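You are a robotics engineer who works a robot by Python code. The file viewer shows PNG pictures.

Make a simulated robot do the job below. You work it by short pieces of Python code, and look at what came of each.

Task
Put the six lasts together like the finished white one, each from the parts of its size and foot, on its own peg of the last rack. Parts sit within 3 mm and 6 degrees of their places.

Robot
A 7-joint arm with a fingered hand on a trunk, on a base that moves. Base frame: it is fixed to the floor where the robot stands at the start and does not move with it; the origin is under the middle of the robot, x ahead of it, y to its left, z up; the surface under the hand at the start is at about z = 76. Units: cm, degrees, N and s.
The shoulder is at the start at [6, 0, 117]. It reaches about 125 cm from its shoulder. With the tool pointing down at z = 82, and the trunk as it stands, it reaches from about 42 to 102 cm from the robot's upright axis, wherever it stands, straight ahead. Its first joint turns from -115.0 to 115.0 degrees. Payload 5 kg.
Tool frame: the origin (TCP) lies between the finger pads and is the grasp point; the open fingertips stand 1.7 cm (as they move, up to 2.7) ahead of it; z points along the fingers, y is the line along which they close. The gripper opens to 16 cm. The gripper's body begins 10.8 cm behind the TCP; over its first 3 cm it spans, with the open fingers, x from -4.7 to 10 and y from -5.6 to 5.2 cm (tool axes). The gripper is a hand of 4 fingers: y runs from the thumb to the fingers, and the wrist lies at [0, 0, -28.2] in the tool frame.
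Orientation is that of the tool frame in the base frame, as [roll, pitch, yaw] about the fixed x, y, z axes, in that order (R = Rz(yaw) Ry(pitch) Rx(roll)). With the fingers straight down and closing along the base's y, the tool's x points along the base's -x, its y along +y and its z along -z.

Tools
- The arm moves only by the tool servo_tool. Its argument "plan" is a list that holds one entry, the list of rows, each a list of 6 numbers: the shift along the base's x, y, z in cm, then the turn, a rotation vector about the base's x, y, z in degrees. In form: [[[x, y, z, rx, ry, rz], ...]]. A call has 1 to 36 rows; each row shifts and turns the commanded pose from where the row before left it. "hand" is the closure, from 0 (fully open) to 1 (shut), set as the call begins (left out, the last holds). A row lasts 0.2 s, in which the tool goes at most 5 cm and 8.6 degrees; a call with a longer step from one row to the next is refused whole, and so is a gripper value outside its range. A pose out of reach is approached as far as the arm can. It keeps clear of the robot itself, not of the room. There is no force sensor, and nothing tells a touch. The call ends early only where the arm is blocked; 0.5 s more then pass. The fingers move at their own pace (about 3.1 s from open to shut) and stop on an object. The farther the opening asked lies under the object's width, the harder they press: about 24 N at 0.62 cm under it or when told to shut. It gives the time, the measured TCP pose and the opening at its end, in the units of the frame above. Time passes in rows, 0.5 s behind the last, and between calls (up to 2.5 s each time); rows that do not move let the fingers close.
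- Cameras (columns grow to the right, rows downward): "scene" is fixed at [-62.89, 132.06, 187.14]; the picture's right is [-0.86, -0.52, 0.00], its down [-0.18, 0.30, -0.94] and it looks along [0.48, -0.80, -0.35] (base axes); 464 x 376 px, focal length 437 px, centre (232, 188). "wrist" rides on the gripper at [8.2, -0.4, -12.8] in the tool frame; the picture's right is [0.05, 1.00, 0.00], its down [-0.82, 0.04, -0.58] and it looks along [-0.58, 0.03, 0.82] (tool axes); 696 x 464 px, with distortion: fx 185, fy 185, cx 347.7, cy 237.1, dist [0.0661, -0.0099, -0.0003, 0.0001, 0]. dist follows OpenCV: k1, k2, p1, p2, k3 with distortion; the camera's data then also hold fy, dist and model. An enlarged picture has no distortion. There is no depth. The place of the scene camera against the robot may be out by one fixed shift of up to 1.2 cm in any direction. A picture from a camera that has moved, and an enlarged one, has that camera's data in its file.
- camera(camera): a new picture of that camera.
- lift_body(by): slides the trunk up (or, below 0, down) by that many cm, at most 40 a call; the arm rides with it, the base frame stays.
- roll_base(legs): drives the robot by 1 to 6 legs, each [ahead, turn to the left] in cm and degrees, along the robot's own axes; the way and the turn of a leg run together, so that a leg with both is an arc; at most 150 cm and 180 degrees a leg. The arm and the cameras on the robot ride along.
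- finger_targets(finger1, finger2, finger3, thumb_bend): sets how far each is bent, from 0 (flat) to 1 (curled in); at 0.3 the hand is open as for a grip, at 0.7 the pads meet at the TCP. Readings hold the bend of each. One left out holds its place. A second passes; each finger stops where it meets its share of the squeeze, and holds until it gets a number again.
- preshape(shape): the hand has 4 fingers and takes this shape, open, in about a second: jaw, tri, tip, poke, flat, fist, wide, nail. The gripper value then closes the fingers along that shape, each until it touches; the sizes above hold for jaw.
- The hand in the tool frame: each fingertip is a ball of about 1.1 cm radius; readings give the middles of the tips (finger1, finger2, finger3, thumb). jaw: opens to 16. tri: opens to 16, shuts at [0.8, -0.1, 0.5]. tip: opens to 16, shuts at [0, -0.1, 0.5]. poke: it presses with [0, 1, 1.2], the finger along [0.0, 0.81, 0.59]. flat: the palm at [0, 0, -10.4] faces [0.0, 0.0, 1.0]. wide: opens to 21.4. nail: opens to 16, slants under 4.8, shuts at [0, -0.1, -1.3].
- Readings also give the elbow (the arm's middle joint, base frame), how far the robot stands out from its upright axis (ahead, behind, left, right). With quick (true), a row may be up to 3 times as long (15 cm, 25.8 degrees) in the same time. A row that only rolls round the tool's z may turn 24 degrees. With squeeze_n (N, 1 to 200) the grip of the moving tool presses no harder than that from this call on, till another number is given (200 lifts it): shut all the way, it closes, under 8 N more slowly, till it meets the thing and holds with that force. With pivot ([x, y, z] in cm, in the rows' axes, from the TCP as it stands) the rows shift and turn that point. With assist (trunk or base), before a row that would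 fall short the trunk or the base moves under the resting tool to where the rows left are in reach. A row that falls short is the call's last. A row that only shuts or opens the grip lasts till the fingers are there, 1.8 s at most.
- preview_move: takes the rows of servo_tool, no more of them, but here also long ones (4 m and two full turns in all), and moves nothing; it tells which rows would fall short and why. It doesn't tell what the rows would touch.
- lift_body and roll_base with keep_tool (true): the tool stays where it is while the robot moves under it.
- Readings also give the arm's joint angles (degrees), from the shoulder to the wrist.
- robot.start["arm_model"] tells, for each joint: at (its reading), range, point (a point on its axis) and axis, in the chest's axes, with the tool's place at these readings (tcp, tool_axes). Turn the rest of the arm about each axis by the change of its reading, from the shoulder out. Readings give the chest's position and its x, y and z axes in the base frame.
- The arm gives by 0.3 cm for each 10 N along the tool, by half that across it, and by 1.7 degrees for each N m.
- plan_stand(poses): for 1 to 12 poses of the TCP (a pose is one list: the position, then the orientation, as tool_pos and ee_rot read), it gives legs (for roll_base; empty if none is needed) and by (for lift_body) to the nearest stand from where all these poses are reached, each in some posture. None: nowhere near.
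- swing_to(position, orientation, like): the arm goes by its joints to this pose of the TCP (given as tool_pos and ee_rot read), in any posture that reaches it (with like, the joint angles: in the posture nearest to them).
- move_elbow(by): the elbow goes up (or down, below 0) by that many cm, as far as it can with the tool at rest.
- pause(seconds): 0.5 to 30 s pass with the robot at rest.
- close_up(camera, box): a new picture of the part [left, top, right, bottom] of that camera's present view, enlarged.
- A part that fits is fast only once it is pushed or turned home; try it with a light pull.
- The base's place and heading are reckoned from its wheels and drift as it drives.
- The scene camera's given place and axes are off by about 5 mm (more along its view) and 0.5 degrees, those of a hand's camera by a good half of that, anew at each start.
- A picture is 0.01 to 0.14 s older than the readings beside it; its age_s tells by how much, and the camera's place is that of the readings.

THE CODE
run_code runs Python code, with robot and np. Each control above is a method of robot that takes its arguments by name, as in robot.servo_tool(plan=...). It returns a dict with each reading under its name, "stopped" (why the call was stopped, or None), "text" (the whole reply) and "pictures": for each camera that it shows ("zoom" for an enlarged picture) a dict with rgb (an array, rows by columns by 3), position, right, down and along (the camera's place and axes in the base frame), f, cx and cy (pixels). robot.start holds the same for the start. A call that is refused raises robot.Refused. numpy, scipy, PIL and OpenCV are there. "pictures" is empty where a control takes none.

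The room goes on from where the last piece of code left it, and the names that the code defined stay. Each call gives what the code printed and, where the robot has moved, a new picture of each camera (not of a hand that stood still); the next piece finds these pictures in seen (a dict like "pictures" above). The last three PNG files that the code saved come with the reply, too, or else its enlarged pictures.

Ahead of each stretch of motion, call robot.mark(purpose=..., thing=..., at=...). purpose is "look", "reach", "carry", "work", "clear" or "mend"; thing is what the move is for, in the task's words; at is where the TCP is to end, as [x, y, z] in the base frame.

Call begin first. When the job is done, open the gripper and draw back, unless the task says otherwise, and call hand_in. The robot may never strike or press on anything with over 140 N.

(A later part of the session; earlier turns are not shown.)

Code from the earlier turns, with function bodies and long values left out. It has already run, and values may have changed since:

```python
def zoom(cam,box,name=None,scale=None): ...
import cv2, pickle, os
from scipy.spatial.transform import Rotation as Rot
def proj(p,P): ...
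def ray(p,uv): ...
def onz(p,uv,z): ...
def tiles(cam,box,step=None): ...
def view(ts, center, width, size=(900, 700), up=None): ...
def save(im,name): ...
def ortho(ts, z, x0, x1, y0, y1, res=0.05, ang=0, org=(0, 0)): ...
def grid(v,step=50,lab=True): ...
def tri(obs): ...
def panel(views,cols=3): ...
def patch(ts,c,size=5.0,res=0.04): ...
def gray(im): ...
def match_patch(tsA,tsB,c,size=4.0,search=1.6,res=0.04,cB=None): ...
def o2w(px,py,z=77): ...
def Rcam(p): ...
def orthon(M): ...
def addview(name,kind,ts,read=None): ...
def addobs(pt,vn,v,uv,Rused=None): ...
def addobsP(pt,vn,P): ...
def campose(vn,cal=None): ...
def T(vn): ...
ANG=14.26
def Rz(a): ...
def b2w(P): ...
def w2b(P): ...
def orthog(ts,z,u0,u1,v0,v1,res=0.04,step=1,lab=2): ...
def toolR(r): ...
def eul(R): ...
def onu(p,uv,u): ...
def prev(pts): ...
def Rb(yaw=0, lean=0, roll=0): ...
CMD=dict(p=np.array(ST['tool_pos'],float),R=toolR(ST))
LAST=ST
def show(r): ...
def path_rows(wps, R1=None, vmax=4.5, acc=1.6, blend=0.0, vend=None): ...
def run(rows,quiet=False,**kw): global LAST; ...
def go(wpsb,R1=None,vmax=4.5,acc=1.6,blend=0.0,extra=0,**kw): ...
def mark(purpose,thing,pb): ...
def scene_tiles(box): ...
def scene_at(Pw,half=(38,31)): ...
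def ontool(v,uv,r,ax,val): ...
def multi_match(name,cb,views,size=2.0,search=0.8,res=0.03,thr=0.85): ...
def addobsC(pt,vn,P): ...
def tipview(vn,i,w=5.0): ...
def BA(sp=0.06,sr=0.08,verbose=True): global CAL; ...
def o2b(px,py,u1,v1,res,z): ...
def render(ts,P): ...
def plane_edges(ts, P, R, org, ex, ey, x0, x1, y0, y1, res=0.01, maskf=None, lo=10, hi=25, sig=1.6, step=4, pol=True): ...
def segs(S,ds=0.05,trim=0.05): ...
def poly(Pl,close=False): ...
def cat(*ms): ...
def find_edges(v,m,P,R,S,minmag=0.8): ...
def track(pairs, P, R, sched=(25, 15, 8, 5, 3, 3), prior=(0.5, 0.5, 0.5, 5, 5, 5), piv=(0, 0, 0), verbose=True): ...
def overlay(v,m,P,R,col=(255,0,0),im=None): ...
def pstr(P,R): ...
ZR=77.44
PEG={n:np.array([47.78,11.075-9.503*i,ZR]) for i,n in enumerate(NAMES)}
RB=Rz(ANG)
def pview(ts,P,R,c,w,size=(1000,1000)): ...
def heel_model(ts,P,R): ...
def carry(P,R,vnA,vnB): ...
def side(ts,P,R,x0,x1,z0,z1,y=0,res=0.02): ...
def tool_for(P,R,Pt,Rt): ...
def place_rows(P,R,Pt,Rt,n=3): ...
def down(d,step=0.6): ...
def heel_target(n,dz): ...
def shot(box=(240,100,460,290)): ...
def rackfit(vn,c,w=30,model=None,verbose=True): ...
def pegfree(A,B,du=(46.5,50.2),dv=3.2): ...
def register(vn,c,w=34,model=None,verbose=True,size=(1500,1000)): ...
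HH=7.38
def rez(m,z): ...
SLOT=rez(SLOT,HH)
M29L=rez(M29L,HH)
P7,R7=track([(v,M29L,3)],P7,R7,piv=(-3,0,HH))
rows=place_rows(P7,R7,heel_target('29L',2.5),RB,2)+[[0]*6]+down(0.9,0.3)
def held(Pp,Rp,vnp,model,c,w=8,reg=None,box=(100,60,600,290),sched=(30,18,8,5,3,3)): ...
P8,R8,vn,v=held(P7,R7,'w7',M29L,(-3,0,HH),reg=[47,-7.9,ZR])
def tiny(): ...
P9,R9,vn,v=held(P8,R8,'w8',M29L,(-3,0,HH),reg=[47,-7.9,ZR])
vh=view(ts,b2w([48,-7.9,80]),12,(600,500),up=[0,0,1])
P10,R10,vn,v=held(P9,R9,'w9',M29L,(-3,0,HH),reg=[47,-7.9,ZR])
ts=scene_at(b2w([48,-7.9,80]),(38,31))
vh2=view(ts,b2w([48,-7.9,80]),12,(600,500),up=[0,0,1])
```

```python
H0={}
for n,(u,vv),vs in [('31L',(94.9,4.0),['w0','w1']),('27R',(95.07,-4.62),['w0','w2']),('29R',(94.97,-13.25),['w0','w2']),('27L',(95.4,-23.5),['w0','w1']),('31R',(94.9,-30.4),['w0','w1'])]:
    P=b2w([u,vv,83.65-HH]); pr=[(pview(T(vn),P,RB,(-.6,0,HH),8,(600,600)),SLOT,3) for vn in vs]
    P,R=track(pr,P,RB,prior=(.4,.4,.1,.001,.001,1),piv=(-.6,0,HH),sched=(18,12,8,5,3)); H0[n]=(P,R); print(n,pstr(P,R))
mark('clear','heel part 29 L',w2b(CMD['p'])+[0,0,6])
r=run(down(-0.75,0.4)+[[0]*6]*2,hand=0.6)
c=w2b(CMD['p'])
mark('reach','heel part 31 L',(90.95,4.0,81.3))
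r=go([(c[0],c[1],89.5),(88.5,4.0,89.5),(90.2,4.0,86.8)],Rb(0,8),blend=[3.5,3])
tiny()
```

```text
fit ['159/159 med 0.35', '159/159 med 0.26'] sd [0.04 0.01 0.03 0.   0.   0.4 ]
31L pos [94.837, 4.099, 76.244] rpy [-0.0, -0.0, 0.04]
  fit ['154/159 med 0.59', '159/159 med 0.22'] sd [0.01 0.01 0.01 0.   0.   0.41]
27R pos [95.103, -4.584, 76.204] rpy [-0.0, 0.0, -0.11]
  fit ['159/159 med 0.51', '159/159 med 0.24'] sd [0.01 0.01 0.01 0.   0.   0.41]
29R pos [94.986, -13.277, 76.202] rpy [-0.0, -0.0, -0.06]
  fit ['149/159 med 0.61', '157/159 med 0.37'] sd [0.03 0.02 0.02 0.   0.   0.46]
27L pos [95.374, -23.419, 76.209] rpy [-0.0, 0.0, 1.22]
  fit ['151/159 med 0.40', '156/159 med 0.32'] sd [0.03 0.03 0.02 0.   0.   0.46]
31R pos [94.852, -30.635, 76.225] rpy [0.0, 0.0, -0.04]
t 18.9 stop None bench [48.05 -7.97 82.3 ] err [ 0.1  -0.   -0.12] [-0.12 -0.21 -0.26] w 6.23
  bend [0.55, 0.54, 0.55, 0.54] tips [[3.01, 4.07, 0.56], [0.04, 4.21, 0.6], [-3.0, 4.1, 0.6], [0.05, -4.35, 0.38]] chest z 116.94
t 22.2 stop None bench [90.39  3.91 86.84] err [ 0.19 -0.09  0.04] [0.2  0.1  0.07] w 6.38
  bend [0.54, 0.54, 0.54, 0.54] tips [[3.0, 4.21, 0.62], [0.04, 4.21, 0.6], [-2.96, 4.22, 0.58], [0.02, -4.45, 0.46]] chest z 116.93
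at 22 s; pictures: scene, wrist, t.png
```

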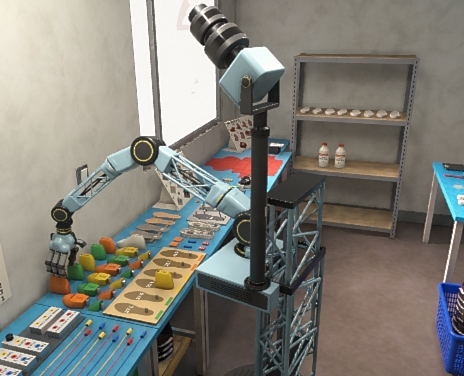

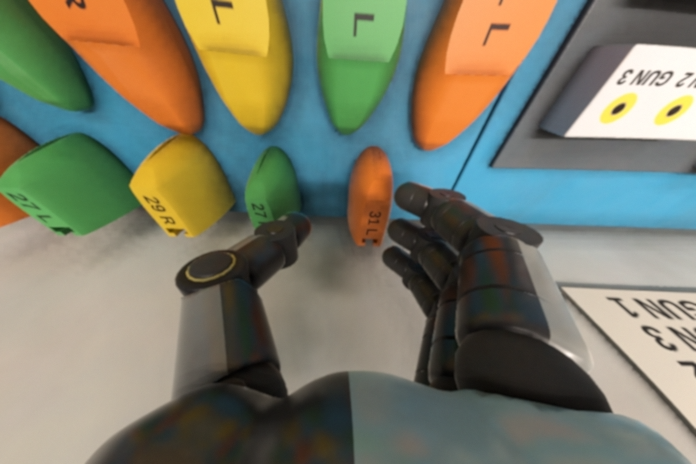

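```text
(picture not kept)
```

```python
print(LAST['text'])
vn=shot((0,0,520,290)); print(vn)
a=orthog(T(vn),83.6,86,98,-26,12,0.028)
ts=scene_at(b2w([88,0,80]),(50,40))
vs_=view(ts,b2w([88,0,80]),34,(a.shape[1]//2,500),up=[0,0,1]); vs0=view(T('s'),b2w([88,0,80]),34,(a.shape[1]-a.shape[1]//2,500),up=[0,0,1])
save(np.vstack([a,np.hstack([vs0['rgb'],vs_['rgb']])]),'a.png')
save(np.vstack([view(T(k),b2w([91,-4,81]),40,(1000,250),up=[0,0,1])['rgb'] for k in('w7','w10')]),'b.png')
```

```text
t: 22.2
tool_pos: [86.64, 26.05, 86.84]
ee_rot: [179.8, 7.9, -165.7]
grip_width: 6.38
shape: jaw
bend: [0.54, 0.54, 0.54, 0.54]
fingertips: [[3.0, 4.21, 0.62], [0.04, 4.21, 0.6], [-2.96, 4.22, 0.58], [0.02, -4.45, 0.46]]
joint angles: [-7.9, 56.5, 17.3, 76.2, -21.7, 42.5, -72.4]
elbow: [49.36, 7.42, 141.26]
joints allow a turn about the tool's z of: [290.0, -120.0]
trunk travel left (down, up): [-52.5, 46.5]
robot x, y, heading: [0.24, -0.27, -0.1]
stands out: [90.3, 31.0, 35.1, 35.0]
chest position: [0.09, -0.08, 116.93]
chest axes: [[1.0, 0.0, -0.0002], [0.0, 1.0, -0.0002], [0.0002, 0.0002, 1.0]]
w11
at 22 s; pictures: a.png, b.png
```

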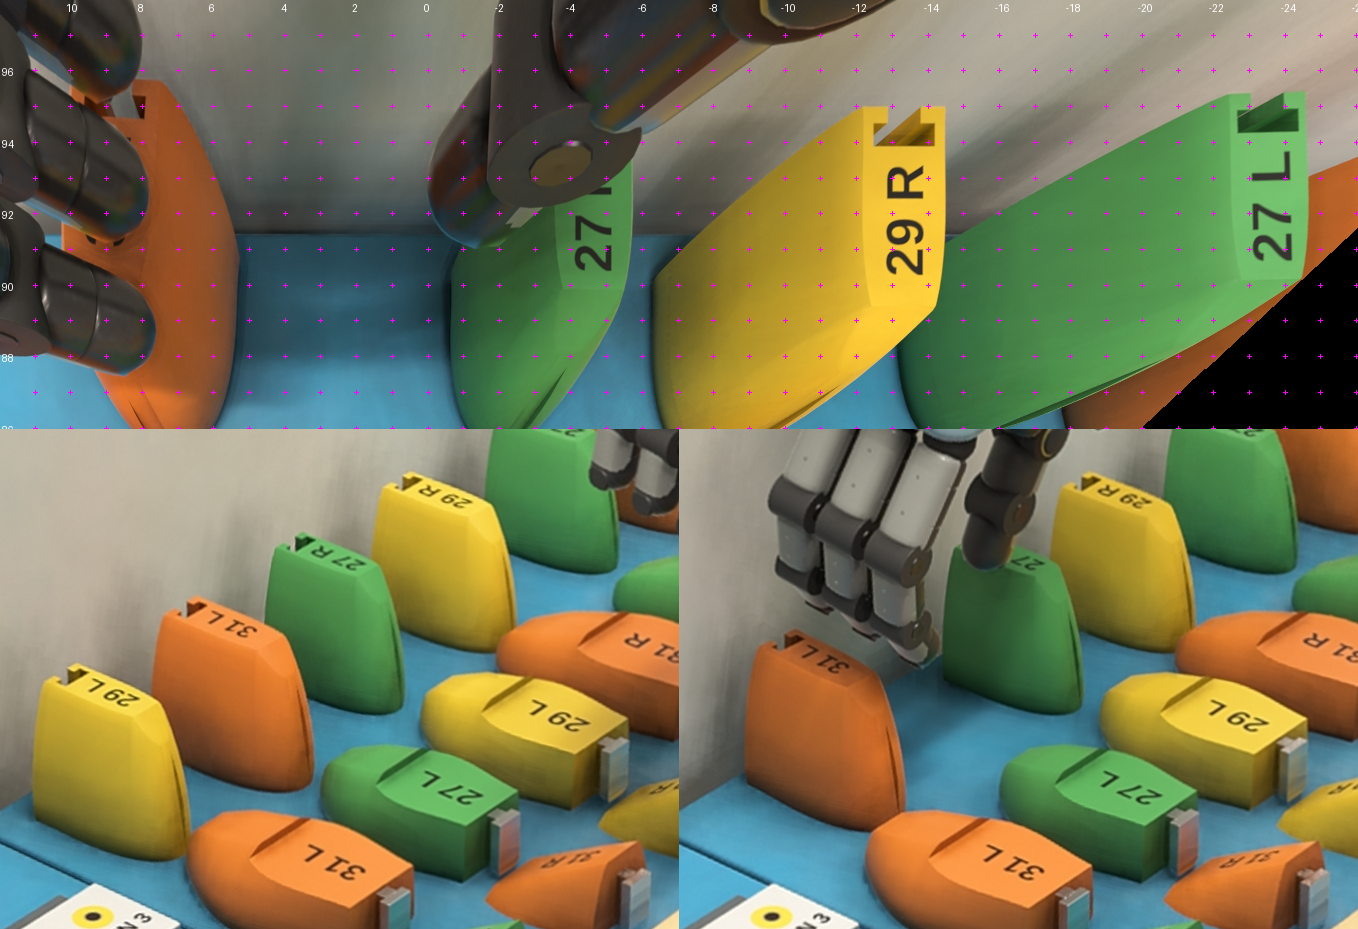

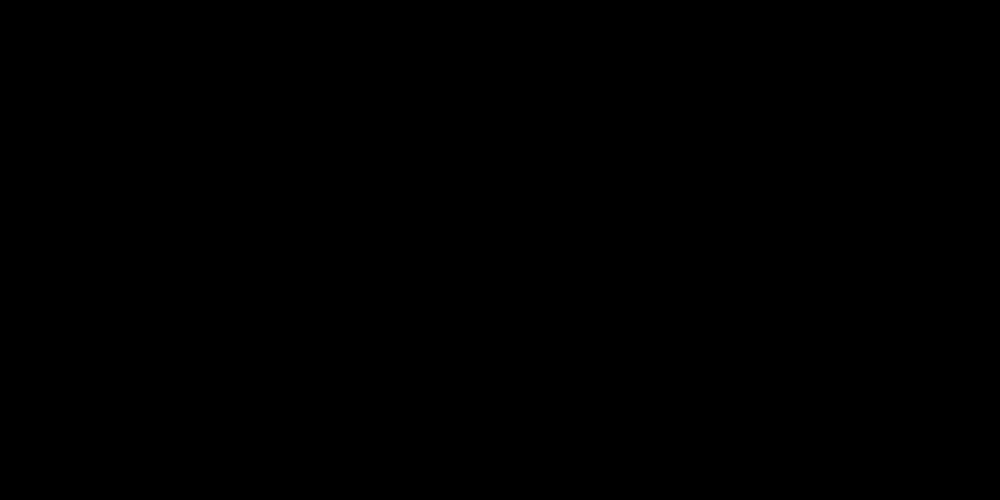

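```python
ims=[]
for i in range(2):
    p=robot.camera(camera='wrist')['pictures']['wrist']; ims.append(p['rgb'][100:300,250:500]); print(p['age_s'],p['position'])
ims.insert(0,seen['wrist']['rgb'][100:300,250:500])
save(cv2.resize(np.hstack(ims),None,fx=2,fy=2,interpolation=cv2.INTER_CUBIC),'a.png')
ts=scene_at(b2w([90,8,80]),(38,31))
save(view(ts,b2w([90,8,80]),18,(800,700),up=[0,0,1]),'b.png')
print(os.listdir('pics')[-10:]); print(open('now.json').read()[:600])
```

```text
0.044 [77.24 23.27 98.25]
0.044 [77.24 23.27 98.25]
['231_zoom.png', '001_scene.json', '305_zoom.png', '125_zoom.json', '086_zoom.png', '294_zoom.png', '149_zoom.png', '131_zoom.json', '346_zoom.json', '031_zoom.png']
{"scene": "pics/331_scene", "wrist": "pics/331_wrist"}
at 22 s; pictures: a.png, b.png
```

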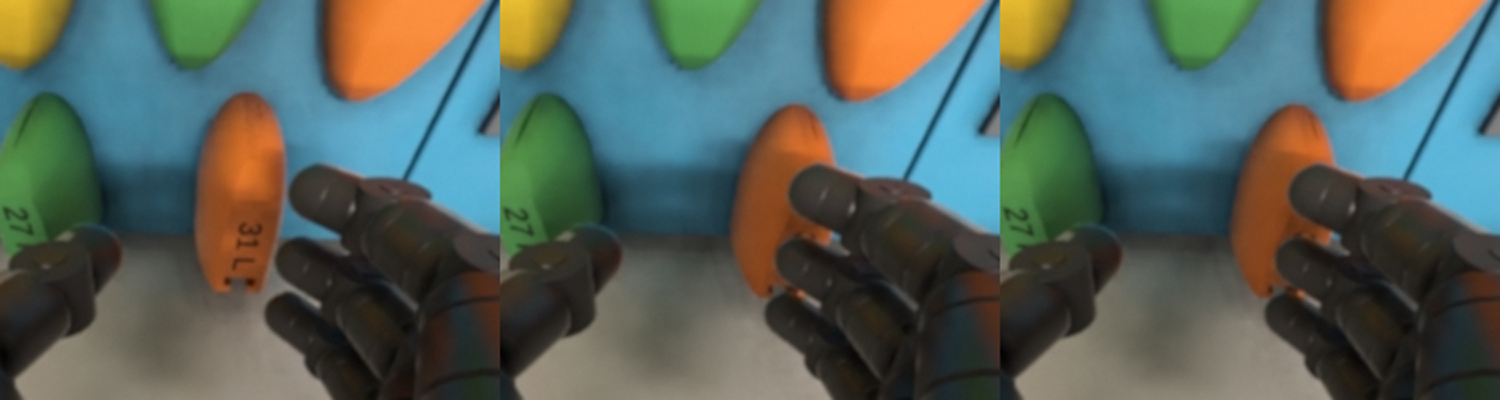

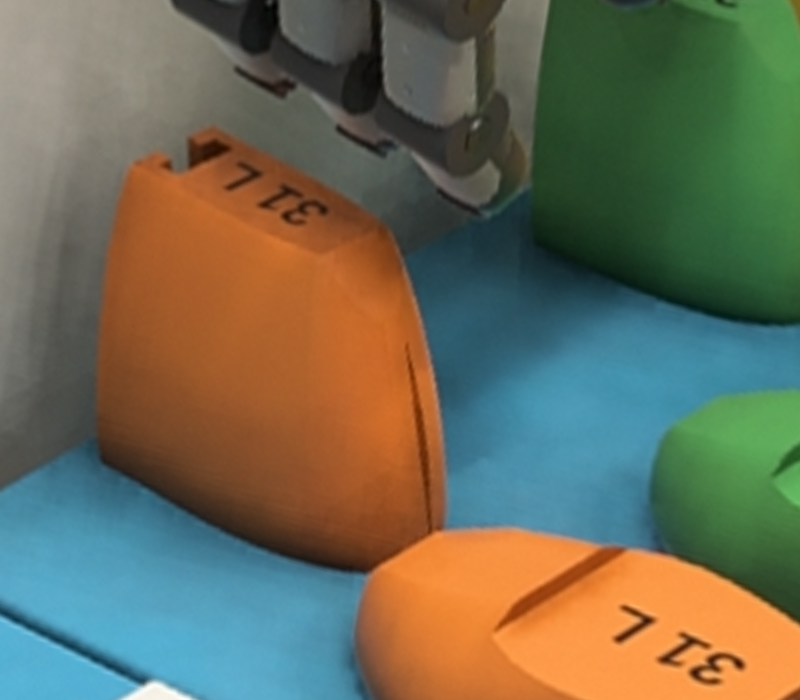

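```python
def top_template(vn,P,R,x0=-5.4,x1=0.25,hw=1.05,z=None,res=0.025):
    z=HH if z is None else z
    X,Y=np.meshgrid(np.arange(x1,x0,-res)-res/2,np.arange(hw,-hw,-res)-res/2,indexing='ij')
    return dict(im=render(T(vn),P+np.stack([X,Y,np.full_like(X,z)],-1)@R.T),x1=x1,hw=hw,res=res,z=z)
def hp(im):
    g=np.log(gray(im)+10); return cv2.GaussianBlur(g,(0,0),1.2)-cv2.GaussianBlur(g,(0,0),8)
def find_top(ts,tp,P,R,span=4.0,yaws=np.arange(-20,21,2)):
    best=None;res=tp['res']; a=hp(tp['im']); L=a.shape[0]*res
    for yw in yaws:
        Rr=R@Rz(yw); c=P+R@[tp['x1']-L/2,0,0]; x1=L/2+span; y1=tp['hw']+span
        X,Y=np.meshgrid(np.arange(x1,-x1,-res)-res/2,np.arange(y1,-y1,-res)-res/2,indexing='ij')
        im=render(ts,c+np.stack([X,Y,np.full_like(X,tp['z'])],-1)@Rr.T)
        m=cv2.matchTemplate(hp(im),a,cv2.TM_CCOEFF_NORMED); _,mx,_,(j,i)=cv2.minMaxLoc(m)
        if best is None or mx>best[0]: best=(mx,c+Rr@[x1-i*res-tp['x1'],y1-j*res-tp['hw'],0],Rr)
    return best
TP={n:top_template('w1' if n=='31L' else 'w0',*H0[n]) for n in H0}
s_,Pn,Rn=find_top(ts,TP['31L'],b2w([95.6,8.7,76.23]),RB,1.5); print(s_,pstr(Pn,Rn))
s_,Pn2,Rn2=find_top(T('w11'),TP['29R'],b2w([95,-13,76.23]),RB,1.5); print('test 29R',s_,pstr(Pn2,Rn2))
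M31L=heel_model(T('w1'),*H0['31L'])
vs_=view(ts,Pn+[-2,0,5],12,(700,700),up=[0,0,1]); vw_=pview(T('w11'),Pn,Rn,(-2,0,HH),8,(700,700))
Pq,Rq=track([(vs_,M31L,3),(vw_,SLOT,3)],Pn,Rn,piv=(-3,0,HH),sched=(10,6,4,3)); print(pstr(Pq,Rq))
save(np.hstack([overlay(vs_,M31L,Pq,Rq,(0,0,255)),overlay(vw_,M31L,Pq,Rq,(0,0,255))]),'a.png')
```

```text
0.8025502562522888 pos [95.839, 9.155, 76.23] rpy [0.0, 0.0, -4.0]
test 29R 0.9297555088996887 pos [94.975, -13.325, 76.23] rpy [0.0, 0.0, 0.0]
  fit ['438/495 med 0.50', '71/159 med 0.91'] sd [0.01 0.01 0.01 0.46 0.17 0.27]
pos [95.843, 9.158, 76.206] rpy [0.23, 0.14, -4.09]
at 22 s; pictures: a.png
```

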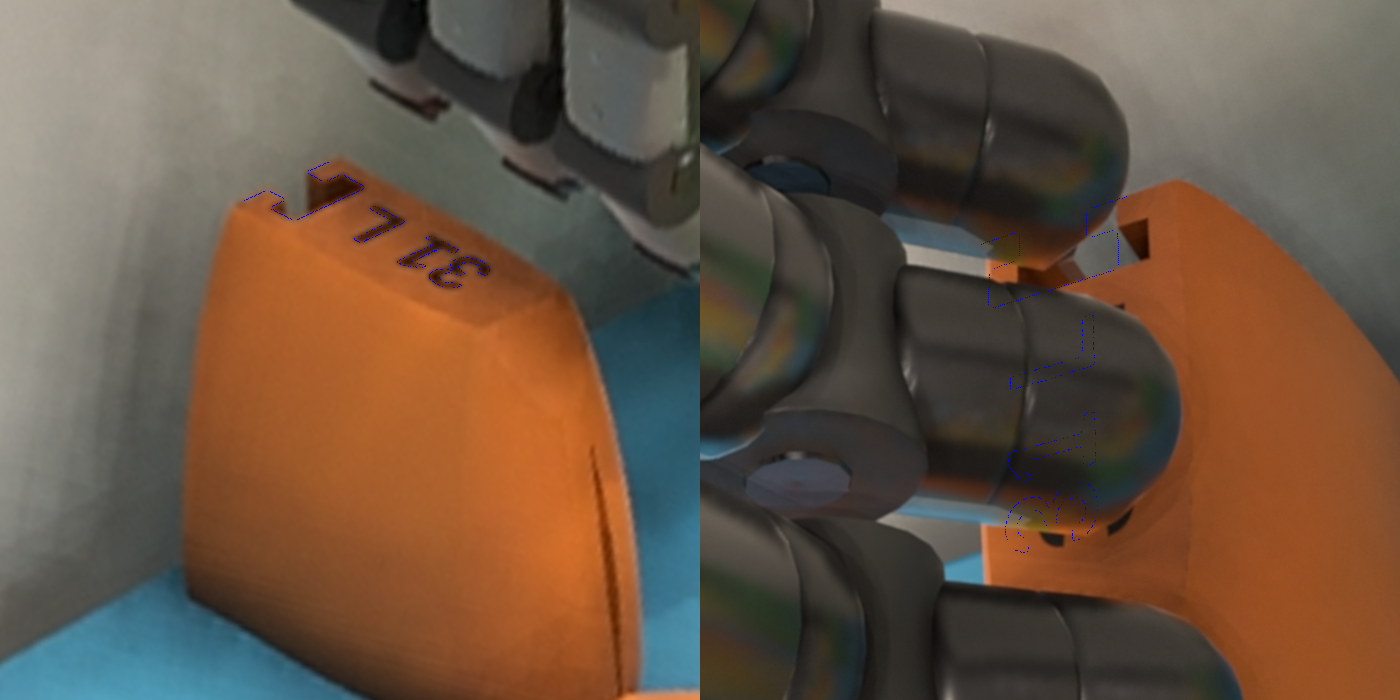

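```python
ts=scene_at(b2w([90,9,80]),(38,31))
s_,Pn,Rn=find_top(ts,TP['31L'],Pq,Rq,3); print(s_,pstr(Pn,Rn))
vn=shot((290,120,460,290))
vs_=view(ts,Pn+[-2,0,5],12,(600,600),up=[0,0,1]); vw_=pview(T(vn),Pn,Rn,(-2,0,HH),8,(600,600))
save(np.hstack([overlay(vs_,M31L,Pn,Rn,(0,0,255)),overlay(vw_,M31L,Pn,Rn,(0,0,255))]),'a.png')
```

```text
0.7792038917541504 pos [95.843, 9.158, 76.206] rpy [0.23, 0.14, -4.09]
at 22 s; pictures: a.png
```

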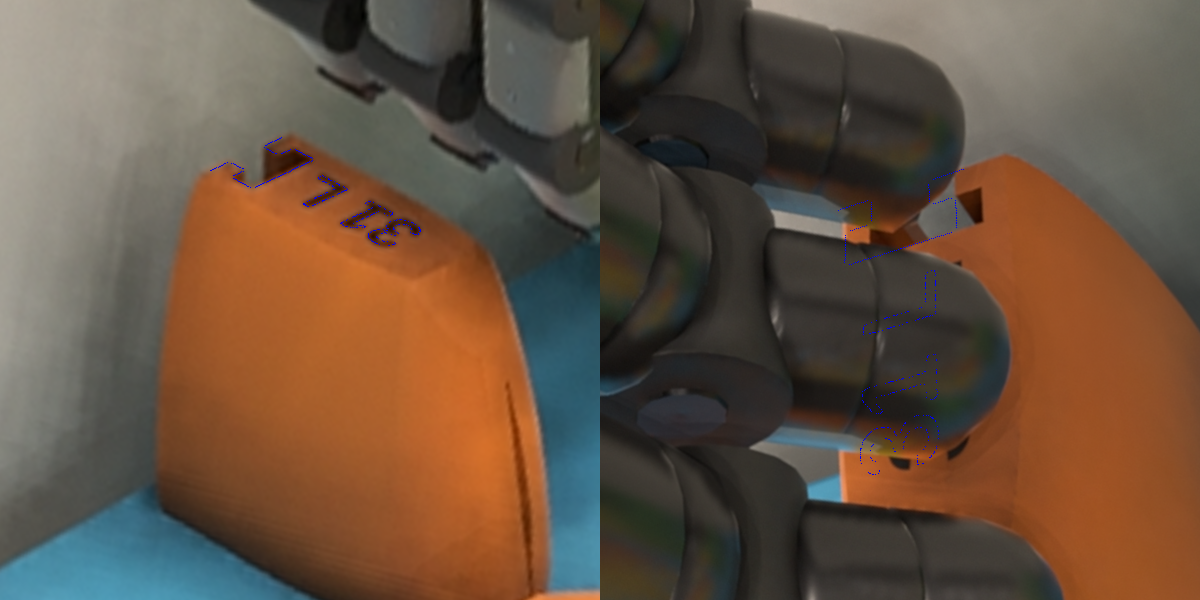

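```python
mark('reach','heel part 31 L',(91.9,9.3,81.3))
t0=LAST['t']; Pa=b2w([95.83,9.0,76.22]); Ra=Rn
r=go([(91.2,9.7,86.8)],Rb(-4,8),vmax=3,acc=1.8,hand=0.45)
vn=shot((250,110,450,290))
s_,Pb,Rb2=find_top(T(vn),TP['31L'],Pa,RB@Rz(-4),4,np.arange(-16,17,2)); print(s_,pstr(Pb,Rb2))
v=pview(T(vn),Pb,Rb2,(-3,0,HH),8)
Pb,Rb2=track([(v,M31L,3)],Pb,Rb2,piv=(-3,0,HH),sched=(15,8,5,3),prior=(.3,.3,.1,.5,.5,3)); print(pstr(Pb,Rb2))
def yawof(R): return Rot.from_matrix(Rz(-ANG)@R).as_euler('xyz',degrees=True)[2]
def heel_grasp(P,R,back=3.87):
    g=w2b(P+R@[-back,0,0]); return np.array([g[0],g[1]+0.04,81.3])
ga,gb=heel_grasp(Pa,Ra),heel_grasp(Pb,Rb2); vel=(gb-ga)/1.3; print('grasp',gb,'vel',vel)
if s_>0.6:
    g=gb+(vel*1.5 if np.linalg.norm(gb-ga)>0.5 else 0)
    r=go([g],Rb(yawof(Rb2),8),vmax=2.5,acc=1.4)
    vn=shot((250,110,450,290))
    s_,Pc,Rc=find_top(T(vn),TP['31L'],Pb,RB@Rz(yawof(Rb2)),3,np.arange(-10,11,2)); print(s_,pstr(Pc,Rc)); gc=heel_grasp(Pc,Rc); print('off',gc-g)
    if s_>0.6:
        d=gc-g if np.linalg.norm(gc-g)>0.3 else np.zeros(3)
        r=run([list(b2w(d)/2)+[0,0,0]]*2+[[0]*6]*4,hand=0.86)
tiny()
```

```text
t 23.4 stop None bench [91.21  9.74 86.81] err [0.01 0.04 0.01] [0.01 0.1  0.14] w 8.56
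  bend [0.48, 0.48, 0.48, 0.49] tips [[3.02, 5.36, 0.54], [0.02, 5.39, 0.56], [-3.0, 5.38, 0.66], [0.05, -5.64, 0.33]] chest z 116.93
0.9510214924812317 pos [95.919, 9.353, 76.22] rpy [0.0, 0.0, -6.0]
  fit ['453/495 med 0.68'] sd [0.04 0.   0.05 0.29 0.25 0.09]
pos [95.856, 9.381, 76.318] rpy [0.01, -0.09, -5.44]
grasp [92.    9.79 81.3 ] vel [0.03 0.36 0.  ]
t 24.7 stop None bench [91.94  9.77 81.24] err [-0.06 -0.01 -0.06] [ 0.08 -0.21 -0.01] w 8.56
  bend [0.48, 0.48, 0.48, 0.49] tips [[3.02, 5.36, 0.54], [0.02, 5.39, 0.56], [-3.0, 5.38, 0.66], [0.05, -5.64, 0.33]] chest z 116.93
0.9352825284004211 pos [95.816, 9.234, 76.318] rpy [0.0, 0.0, -5.44]
off [-0.04 -0.15  0.  ]
t 27.3 stop None bench [91.99  9.9  81.26] err [-0.01  0.12 -0.04] [ 0.18 -0.22  0.01] w 3.47
  bend [0.63, 0.61, 0.62, 0.61] tips [[3.04, 2.38, 0.63], [-0.01, 2.82, 0.59], [-2.95, 2.68, 0.64], [-0.01, -3.13, 0.4]] chest z 116.93
at 27 s; pictures: scene, wrist, t.png
```

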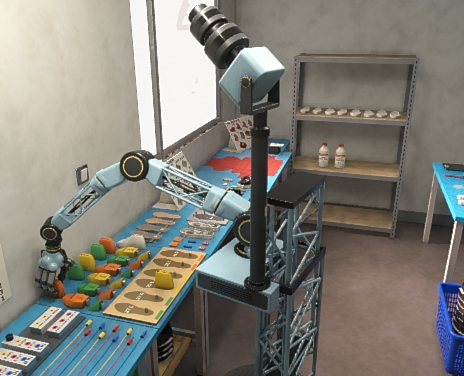

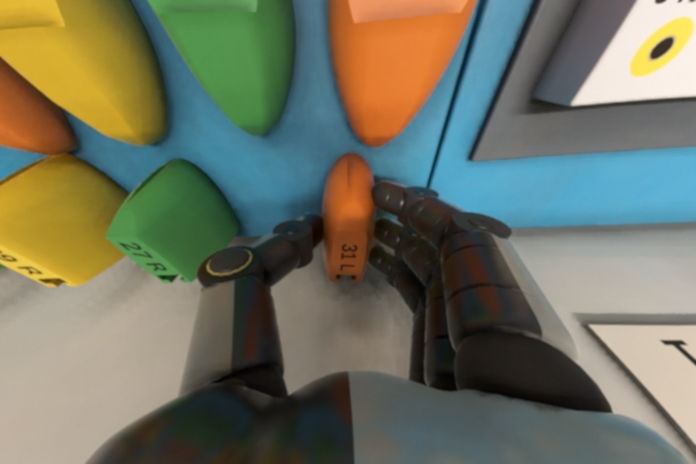

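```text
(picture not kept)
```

```python
def ref_heel(vn,P,R):
    v=pview(T(vn),P,R,(-.6,0,HH),4,(800,800))
    P,R=track([(v,SLOT,3)],P,R,prior=(.3,.3,.3,.001,.001,2),piv=(-.6,0,HH),sched=(30,18,10,6,4,4)); print('  ref',vn,pstr(P,R)); return P,R
ref_heel('w3',b2w([95.077,12.824,76.33]),RB); ref_heel('w2',b2w([95.0,12.824,76.25]),RB)
ref_heel('w10',P10,R10)
Pc2,Rc2=ref_heel('w14',Pc,RB@Rz(-5.44)); ref_heel('w13',Pb,RB@Rz(-5.44))
TSa=scene_at(b2w([49,-8,82]),(38,31))
vs_=view(TSa,b2w([49,-8,83]),10,(800,800),up=[0,0,1])
Ps,Rs=track([(vs_,M29L,3)],P10,RB@Rz(-0.26),prior=(.3,.01,.3,.01,.01,.01),piv=(-3,0,HH),sched=(12,8,5,3)); print('scene 29L',pstr(Ps,Rs))
vs0=view(T('s'),b2w([92,12.8,82]),10,(800,800),up=[0,0,1])
Ps0,Rs0=track([(vs0,M29L,3)],b2w([95,12.818,76.24]),RB,prior=(.3,.01,.3,.01,.01,.01),piv=(-3,0,HH),sched=(12,8,5,3)); print('scene 29L on table',pstr(Ps0,Rs0))
save(overlay(vs_,M29L,Ps,Rs),'a.png')
```

```text
fit ['145/159 med 0.48'] sd [0.04 0.   0.03 0.   0.   0.27]
  ref w3 pos [95.051, 12.834, 76.36] rpy [-0.0, -0.0, -0.03]
  fit ['134/159 med 0.54'] sd [0.05 0.   0.05 0.   0.   0.23]
  ref w2 pos [94.959, 12.817, 76.277] rpy [-0.0, -0.0, -0.11]
  fit ['127/159 med 0.35'] sd [0.04 0.01 0.03 0.   0.   0.28]
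  ref w10 pos [51.784, -8.002, 77.596] rpy [0.04, 0.33, -0.45]
  fit ['144/159 med 0.45'] sd [0.04 0.   0.03 0.   0.   0.27]
  ref w14 pos [95.889, 9.219, 76.25] rpy [-0.0, -0.0, -5.88]
  fit ['149/159 med 0.52'] sd [0.04 0.   0.04 0.   0.   0.23]
  ref w13 pos [95.854, 9.382, 76.306] rpy [-0.0, -0.0, -5.49]
  fit ['403/541 med 0.83'] sd [0.01 0.01 0.01 0.01 0.01 0.01]
scene 29L pos [51.897, -7.999, 77.591] rpy [-0.0, 0.0, -0.26]
  fit ['452/541 med 0.64'] sd [0.01 0.01 0.01 0.01 0.01 0.01]
scene 29L on table pos [94.954, 12.818, 76.241] rpy [-0.0, 0.0, 0.0]
at 27 s; pictures: a.png
```

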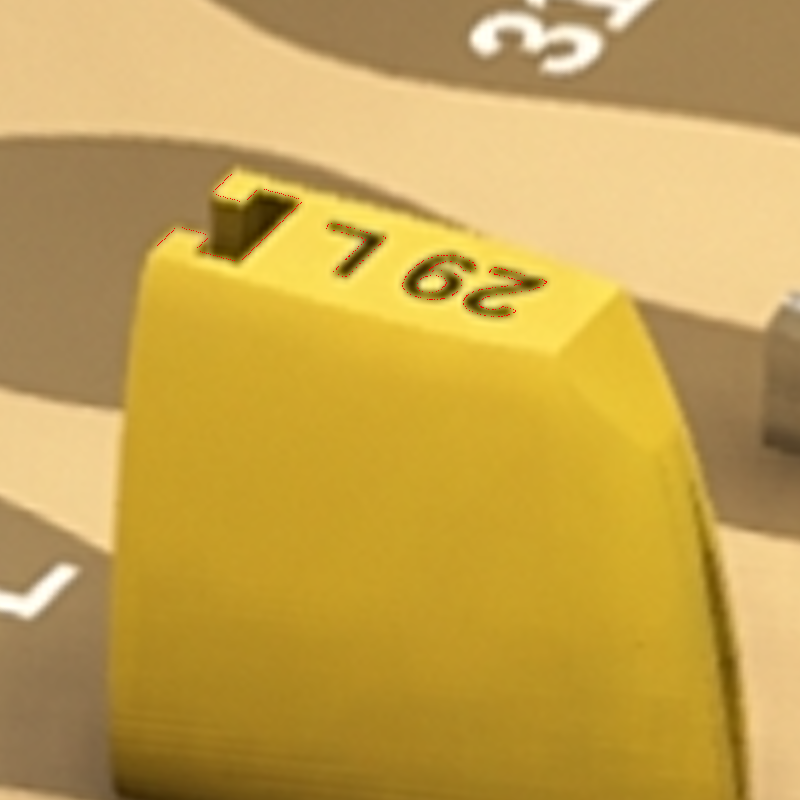

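```python
HOLE={'27':4.13,'29':4.05,'31':3.98}
HM={'29L':M29L}
HM['31L']=heel_model(T('w14'),Pc2,Rc2)
SB=(290,130,410,295)
def carry_heel(n,Pp,Rp,vnp):
    P,R,vn,v=held(Pp,Rp,vnp,HM[n],(-3,0,HH),box=SB)
    p1,R1=tool_for(P,R,heel_target(n,3.0),RB); e=w2b(p1); c=w2b(CMD['p'])
    mark('carry','heel part %s %s to its peg'%(n[:2],n[2]),e-[0,0,2.9])
    zt=ZTR
    up=path_rows([b2w(p) for p in [(c[0]-0.5,c[1],zt),(e[0]+2.5,e[1],zt),e]],R1,4.5,1.3,blend=[3,3])
    r=run(up+[[0]*6])
    return held(P,R,vn,HM[n],(-3,0,HH),reg=[47,PEG[n][1],ZR],box=(130,60,560,290))
ZTR=89.5
Pk,Rk,vn,v=carry_heel('31L',Pc2,Rc2,'w14'); tiny()
print('hole',w2b(Pk+Rk@[-HOLE['31'],0,0]),'peg',PEG['31L'])
```

```text
fit ['499/504 med 0.11'] sd [0.04 0.   0.03 0.26 0.18 0.08]
w15 pos [95.882, 9.17, 76.277] rpy [-0.37, -0.03, -7.19]  (if fixed in hand: pos [95.917, 9.375, 76.234] rpy [-0.02, -0.02, -5.7] )
t 31.3 stop None bench [ 47.86 -26.75  85.48] err [0.03 0.09 0.01] [-0.07 -0.12  0.14] w 3.44
  bend [0.64, 0.61, 0.62, 0.61] tips [[3.04, 2.38, 0.63], [-0.01, 2.82, 0.59], [-2.95, 2.68, 0.64], [-0.03, -2.96, 0.35]] chest z 116.93
  fit ['501/504 med 0.14'] sd [0.04 0.   0.03 0.26 0.18 0.08]
w16 pos [51.645, -27.041, 80.411] rpy [-0.46, 0.28, 0.01]  (if fixed in hand: pos [51.643, -27.021, 80.426] rpy [-0.23, 0.17, 0.09] )
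hole [ 47.66 -27.04  80.43] peg [ 47.78 -26.94  77.44]
at 31 s; pictures: scene, wrist, t.png
```

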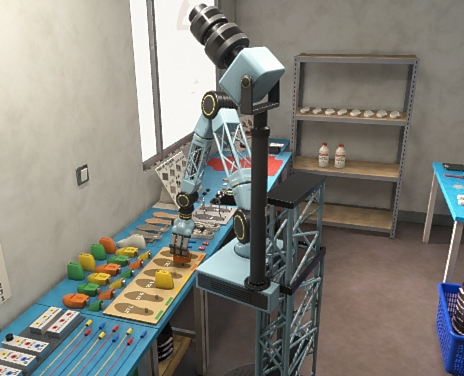

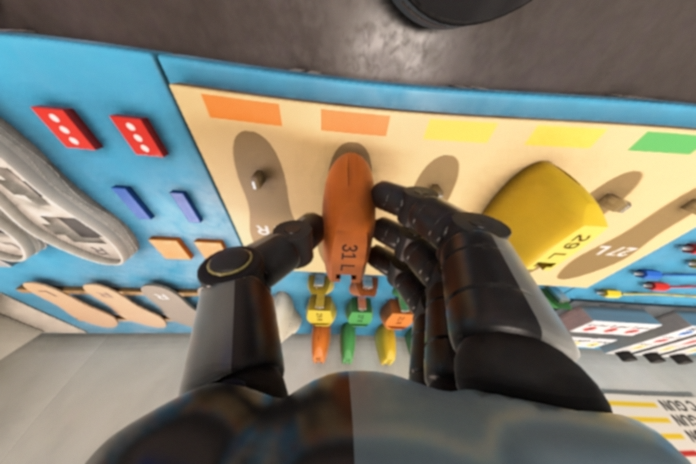

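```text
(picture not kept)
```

```python
def zerr(r): return r['tool_pos'][2]-CMD['p'][2]
def seat_heel(n,P,R,vn):
    z0=zerr(LAST)
    rows=place_rows(P,R,heel_target(n,2.6),RB,2)+down(1.0,0.34)
    r=run(rows)
    if zerr(r)-z0>0.3: print('BLOCKED'); return held(P,R,vn,HM[n],(-3,0,HH),reg=[47,PEG[n][1],ZR],box=(130,60,560,290))+(False,)
    r=run(down(1.85,0.62))
    return held(P,R,vn,HM[n],(-3,0,HH),reg=[47,PEG[n][1],ZR],box=(130,60,560,290))+(True,)
Pk,Rk,vn,v,ok=seat_heel('31L',Pk,Rk,vn); tiny()
HS={'29L':(P10,R10),'31L':(Pk,Rk)}
ts=scene_at(b2w([90,-15,80]),(38,31))
for n in('27R','29R','27L','31R'):
    s_,Pn,Rn=find_top(ts,TP[n],*H0[n],3,[-4,-2,0,2,4]); print(n,round(s_,2),pstr(Pn,Rn))
```

```text
shift [ 0.09  0.06 -0.39] turn [ 0.46 -0.28 -0.01]
t 32.8 stop None bench [ 48.   -26.81  84.09] err [ 0.07 -0.03  0.01] [-0.03 -0.03  0.02] w 3.44
  bend [0.64, 0.61, 0.62, 0.61] tips [[3.04, 2.38, 0.63], [-0.01, 2.82, 0.59], [-2.95, 2.68, 0.64], [-0.03, -2.96, 0.35]] chest z 116.93
t 33.6 stop None bench [ 47.95 -26.8   82.61] err [ 0.02 -0.02  0.38] [-0.13 -0.13  0.1 ] w 3.44
  bend [0.64, 0.61, 0.62, 0.61] tips [[3.04, 2.38, 0.63], [-0.01, 2.82, 0.59], [-2.95, 2.68, 0.64], [-0.03, -2.96, 0.35]] chest z 116.94
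  fit ['500/504 med 0.15'] sd [0.04 0.   0.03 0.27 0.18 0.08]
w17 pos [51.701, -26.996, 77.596] rpy [-0.23, 0.23, -0.17]  (if fixed in hand: pos [51.722, -26.983, 77.551] rpy [-0.01, 0.08, -0.08] )
27R 0.68 pos [95.102, -4.609, 76.204] rpy [-0.0, 0.0, -0.11]
29R 0.8 pos [94.986, -13.327, 76.202] rpy [-0.0, -0.0, -0.06]
27L 0.61 pos [95.371, -23.33, 76.209] rpy [-0.0, 0.0, 3.22]
31R 0.66 pos [94.852, -30.66, 76.225] rpy [0.0, 0.0, -0.04]
at 34 s; pictures: scene, wrist, t.png
```

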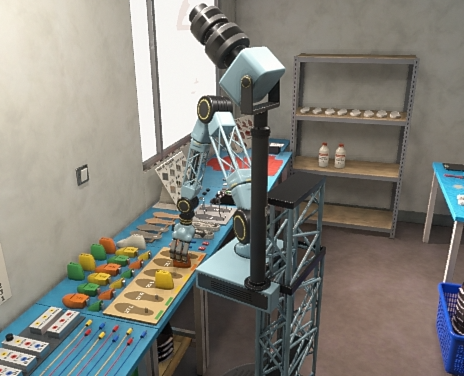

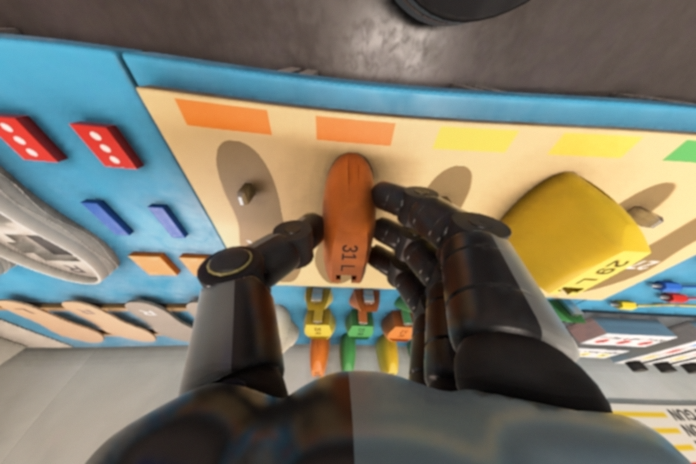

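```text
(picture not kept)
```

```python
HOLE={'27':4.12,'29':4.02,'31':3.92}
def heel_target(n,dz): return b2w(PEG[n]+[HOLE[n[:2]],-0.05,dz])
BACK={'27':3.65,'29':3.8,'31':3.87}
def release(thing,hand=0.6,rise=0.35):
    mark('clear',thing,w2b(CMD['p'])+[0,0,6])
    return run(down(-rise,0.2)+[[0]*6]*1,hand=hand,quiet=True)
def fetch_heel(n,hand=0.6,dv=0.0,close=0.86):
    P,R=H0[n]; g=heel_grasp(P,R,BACK[n[:2]])+[0,dv,0]; c=w2b(CMD['p'])
    mark('reach','heel part %s %s'%(n[:2],n[2]),g)
    r=go([(c[0],c[1],89.5),(g[0]-2.6,g[1],89.5),(g[0]-0.8,g[1],86.8)],Rb(yawof(R),8),blend=[3.5,3],hand=hand)
    vn=shot((270,110,430,290))
    s_,Pb,Rb2=find_top(T(vn),TP[n],P,R,3,np.arange(-6,7,2))
    if s_<0.6: print('not found',s_); return None
    Pb,Rb2=ref_heel(vn,Pb,Rb2); g2=heel_grasp(Pb,Rb2,BACK[n[:2]])+[0,dv,0]
    if np.linalg.norm(g2-g)>0.5: print('moved',g2-g); H0[n]=(Pb,Rb2); return None
    r=go([g2],Rb(yawof(Rb2),8),vmax=2.5,acc=1.2)
    vn=shot(SB); Pc,Rc=ref_heel(vn,Pb,Rb2); HM[n]=heel_model(T(vn),Pc,Rc)
    r=run([[0]*6]*3,hand=close)
    return Pc,Rc,vn
release('heel part 31 L')
out=fetch_heel('27R'); tiny()
```

```text
t 38.2 stop None bench [90.72 -4.53 86.77] err [ 0.07  0.01 -0.03] [-0.1   0.2   0.43] w 6.4
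  bend [0.54, 0.54, 0.54, 0.54] tips [[2.96, 4.15, 0.61], [0.0, 4.25, 0.59], [-2.99, 4.33, 0.69], [0.03, -4.48, 0.39]] chest z 116.94
  fit ['131/159 med 0.61'] sd [0.04 0.   0.05 0.   0.   0.24]
  ref w18 pos [95.115, -4.542, 76.21] rpy [-0.0, 0.0, 0.12]
t 39.4 stop None bench [91.35 -4.59 81.23] err [-0.11 -0.08 -0.07] [-0.1   0.2   0.21] w 6.4
  bend [0.54, 0.54, 0.54, 0.54] tips [[2.96, 4.15, 0.61], [0.0, 4.25, 0.59], [-2.99, 4.33, 0.69], [0.03, -4.48, 0.39]] chest z 116.94
  fit ['35/159 med 0.42'] sd [0.1  0.01 0.07 0.   0.   0.44]
  ref w19 pos [94.944, -4.532, 76.195] rpy [-0.0, 0.0, 0.03]
t 41.2 stop None bench [91.37 -4.58 81.22] err [-0.1  -0.07 -0.08] [-0.1   0.1   0.11] w 2.95
  bend [0.66, 0.62, 0.63, 0.62] tips [[3.07, 1.99, 0.52], [0.04, 2.55, 0.71], [-3.07, 2.37, 0.66], [-0.03, -2.67, 0.24]] chest z 116.94
at 41 s; pictures: scene, wrist, t.png
```

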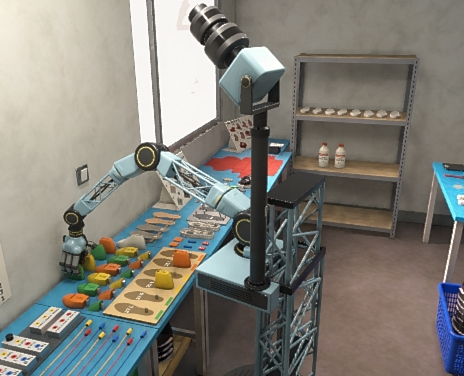

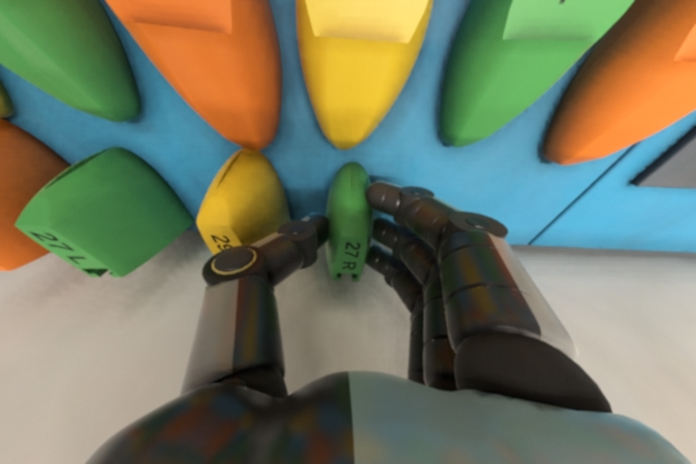

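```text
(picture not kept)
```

```python
def ref_heel2(vh,Pb,Rb2,vn):
    m=heel_model(T(vh),Pb,Rb2); v=pview(T(vn),Pb,Rb2,(-3,0,HH),8)
    P,R=track([(v,m,3)],Pb,Rb2,piv=(-3,0,HH),sched=(30,18,8,5,3),prior=(.3,.3,.3,.05,.05,2))
    v=pview(T(vn),P,R,(-.6,0,HH),4,(800,800))
    P2,R2=track([(v,SLOT,3)],P,R,prior=(.05,.05,.05,.001,.001,.1),piv=(-.6,0,HH),sched=(6,4,4)); print('  ref',vn,pstr(P,R),pstr(P2,R2))
    return P2,R2
Pb,Rb2=ref_heel('w18',b2w([95.115,-4.542,76.21]),RB)
Pc,Rc=ref_heel2('w18',Pb,Rb2,'w19'); HM['27R']=heel_model(T('w19'),Pc,Rc)
def carry_heel(n,Pp,Rp,vnp,via=None):
    P,R,vn,v=held(Pp,Rp,vnp,HM[n],(-3,0,HH),box=SB)
    p1,R1=tool_for(P,R,heel_target(n,3.0),RB); e=w2b(p1); c=w2b(CMD['p'])
    mark('carry','heel part %s %s to its peg'%(n[:2],n[2]),e-[0,0,2.9])
    zt=ZTR
    up=path_rows([b2w(p) for p in [(c[0]-0.5,c[1],zt),(e[0]+14,e[1],zt),(e[0]+2.0,e[1],zt-0.8),e]],R1,4.5,1.3,blend=[3,6,2.5])
    r=run(up+[[0]*6])
    return held(P,R,vn,HM[n],(-3,0,HH),reg=[47,PEG[n][1],ZR],box=(130,60,560,290))
Pk,Rk,vn,v=carry_heel('27R',Pc,Rc,'w19'); tiny()
print('hole',w2b(Pk+Rk@[-HOLE['27'],0,0]),'peg',PEG['27R'])
```

```text
fit ['139/159 med 0.61'] sd [0.04 0.   0.04 0.   0.   0.24]
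  ref w18 pos [95.129, -4.545, 76.193] rpy [-0.0, -0.0, -0.04]
  fit ['540/546 med 0.20'] sd [0.02 0.   0.02 0.05 0.05 0.08]
  fit ['130/159 med 0.51'] sd [0.03 0.   0.02 0.   0.   0.09]
  ref w19 pos [95.17, -4.53, 76.364] rpy [0.0, 0.01, -0.09] pos [95.145, -4.532, 76.376] rpy [0.0, 0.01, -0.09]
  fit ['547/547 med 0.10'] sd [0.04 0.   0.04 0.26 0.19 0.08]
w20 pos [95.086, -4.926, 76.421] rpy [-1.6, 0.07, -3.65]  (if fixed in hand: pos [95.167, -4.509, 76.364] rpy [0.06, -0.06, -0.06] )
t 44.6 stop None bench [48.26  1.66 85.43] err [0.   0.09 0.11] [-0.4   0.05 -0.16] w 2.94
  bend [0.66, 0.62, 0.63, 0.62] tips [[3.07, 1.99, 0.52], [0.04, 2.55, 0.71], [-3.07, 2.37, 0.66], [-0.05, -2.62, 0.26]] chest z 116.94
  fit ['547/547 med 0.12'] sd [0.04 0.01 0.03 0.27 0.18 0.08]
w21 pos [51.939, 1.487, 80.327] rpy [-0.5, 0.02, -0.61]  (if fixed in hand: pos [51.924, 1.513, 80.332] rpy [-0.3, 0.05, -0.39] )
hole [47.82  1.53 80.33] peg [47.78  1.57 77.44]
at 45 s; pictures: scene, wrist, t.png
```

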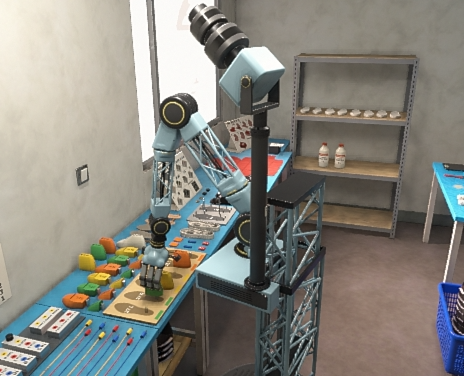

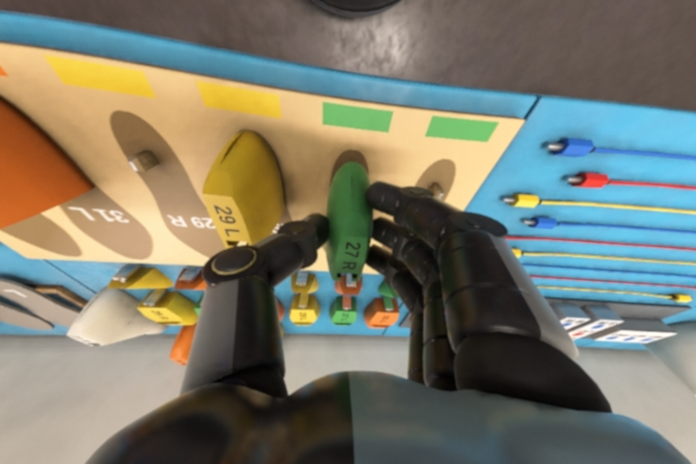

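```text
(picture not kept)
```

```python
def fetch_heel(n,hand=0.6,dv=0.0,close=0.86,roll=0,dz=0):
    P,R=H0[n]; g=heel_grasp(P,R,BACK[n[:2]])+[0,dv,dz]; c=w2b(CMD['p'])
    mark('reach','heel part %s %s'%(n[:2],n[2]),g)
    r=go([(c[0],c[1],89.5),(g[0]-2.6,g[1],89.5),(g[0]-0.8,g[1],86.8)],Rb(yawof(R),8,roll),blend=[3.5,3],hand=hand)
    vh=shot((270,110,430,290))
    s_,Pb,Rb2=find_top(T(vh),TP[n],P,R,3,np.arange(-6,7,2))
    if s_<0.6: print('not found',s_); return None
    Pb,Rb2=ref_heel(vh,Pb,Rb2); g2=heel_grasp(Pb,Rb2,BACK[n[:2]])+[0,dv,dz]
    if np.linalg.norm(g2-g)>0.5: print('moved',g2-g); H0[n]=(Pb,Rb2); return None
    r=go([g2],Rb(yawof(Rb2),8,roll),vmax=2.5,acc=1.2)
    vn=shot(SB); Pc,Rc=ref_heel2(vh,Pb,Rb2,vn); HM[n]=heel_model(T(vn),Pc,Rc)
    r=run([[0]*6]*3,hand=close)
    return Pc,Rc,vn
Pk,Rk,vn,v,ok=seat_heel('27R',Pk,Rk,vn); HS['27R']=(Pk,Rk)
if ok and abs(Pk[2]-77.58)<0.15:
    release('heel part 27 R')
    out=fetch_heel('29R')
tiny()
```

```text
shift [-0.04 -0.05 -0.29] turn [ 0.5  -0.02  0.61]
t 45.9 stop None bench [48.27  1.61 84.14] err [0.06 0.09 0.11] [-0.4 -0.1  0.2] w 2.96
  bend [0.66, 0.62, 0.63, 0.62] tips [[3.07, 1.99, 0.52], [-0.01, 2.56, 0.54], [-3.01, 2.48, 0.66], [-0.01, -2.8, 0.31]] chest z 116.94
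t 46.8 stop None bench [48.28  1.47 82.69] err [ 0.07 -0.05  0.51] [-0.38 -0.3   0.2 ] w 3.02
  bend [0.66, 0.62, 0.63, 0.62] tips [[3.07, 1.99, 0.52], [-0.01, 2.56, 0.54], [-3.01, 2.48, 0.66], [-0.04, -2.6, 0.31]] chest z 117.14
  fit ['537/547 med 0.15'] sd [0.04 0.01 0.03 0.27 0.18 0.08]
w22 pos [51.889, 1.539, 77.602] rpy [0.02, 0.19, 0.15]  (if fixed in hand: pos [51.93, 1.561, 77.574] rpy [0.06, -0.39, 0.42] )
t 51.3 stop None bench [ 90.55 -13.14  86.79] err [ 0.17  0.09 -0.01] [-0.1   0.2   0.09] w 6.32
  bend [0.54, 0.54, 0.54, 0.54] tips [[2.97, 4.2, 0.65], [0.03, 4.27, 0.58], [-2.97, 4.15, 0.77], [0.1, -4.4, 0.53]] chest z 117.0
  fit ['144/159 med 0.53'] sd [0.04 0.   0.05 0.   0.   0.23]
  ref w23 pos [94.922, -13.25, 76.292] rpy [-0.0, -0.0, -0.01]
t 52.7 stop None bench [ 91.27 -13.15  81.31] err [0.15 0.06 0.01] [-0.1   0.1   0.03] w 6.32
  bend [0.54, 0.54, 0.54, 0.54] tips [[2.97, 4.2, 0.65], [0.03, 4.27, 0.58], [-2.97, 4.15, 0.77], [0.1, -4.4, 0.53]] chest z 117.0
  fit ['588/588 med 0.34'] sd [0.02 0.   0.02 0.05 0.05 0.08]
  fit ['135/159 med 0.33'] sd [0.03 0.   0.02 0.   0.   0.09]
  ref w24 pos [94.919, -13.328, 76.205] rpy [0.0, 0.01, 0.01] pos [94.917, -13.327, 76.2] rpy [0.0, 0.01, 0.01]
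t 54.3 stop None bench [ 91.26 -13.16  81.29] err [ 0.14  0.05 -0.01] [-0.1   0.1   0.03] w 3.2
  bend [0.65, 0.62, 0.62, 0.62] tips [[2.99, 2.22, 0.52], [0.02, 2.7, 0.62], [-2.88, 2.63, 0.68], [0.02, -2.72, 0.39]] chest z 117.0
at 54 s; pictures: scene, wrist, t.png
```

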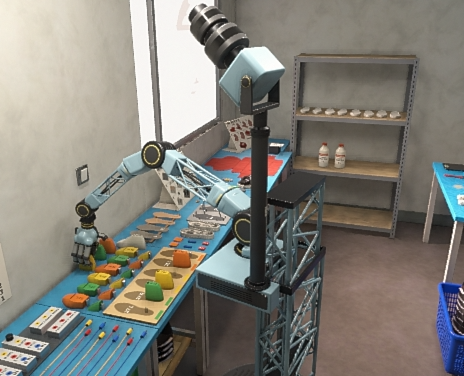

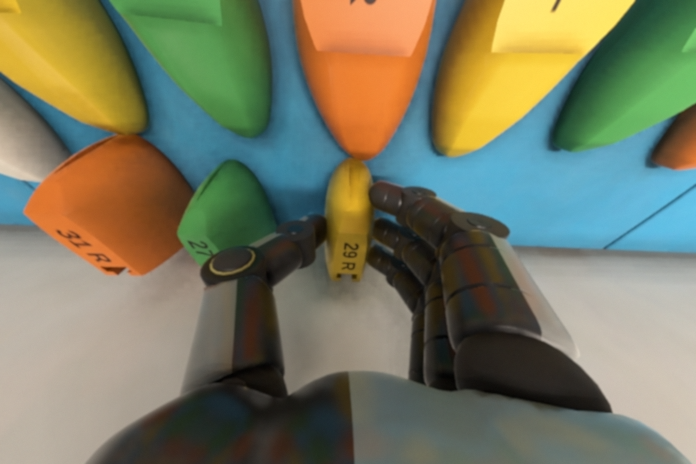

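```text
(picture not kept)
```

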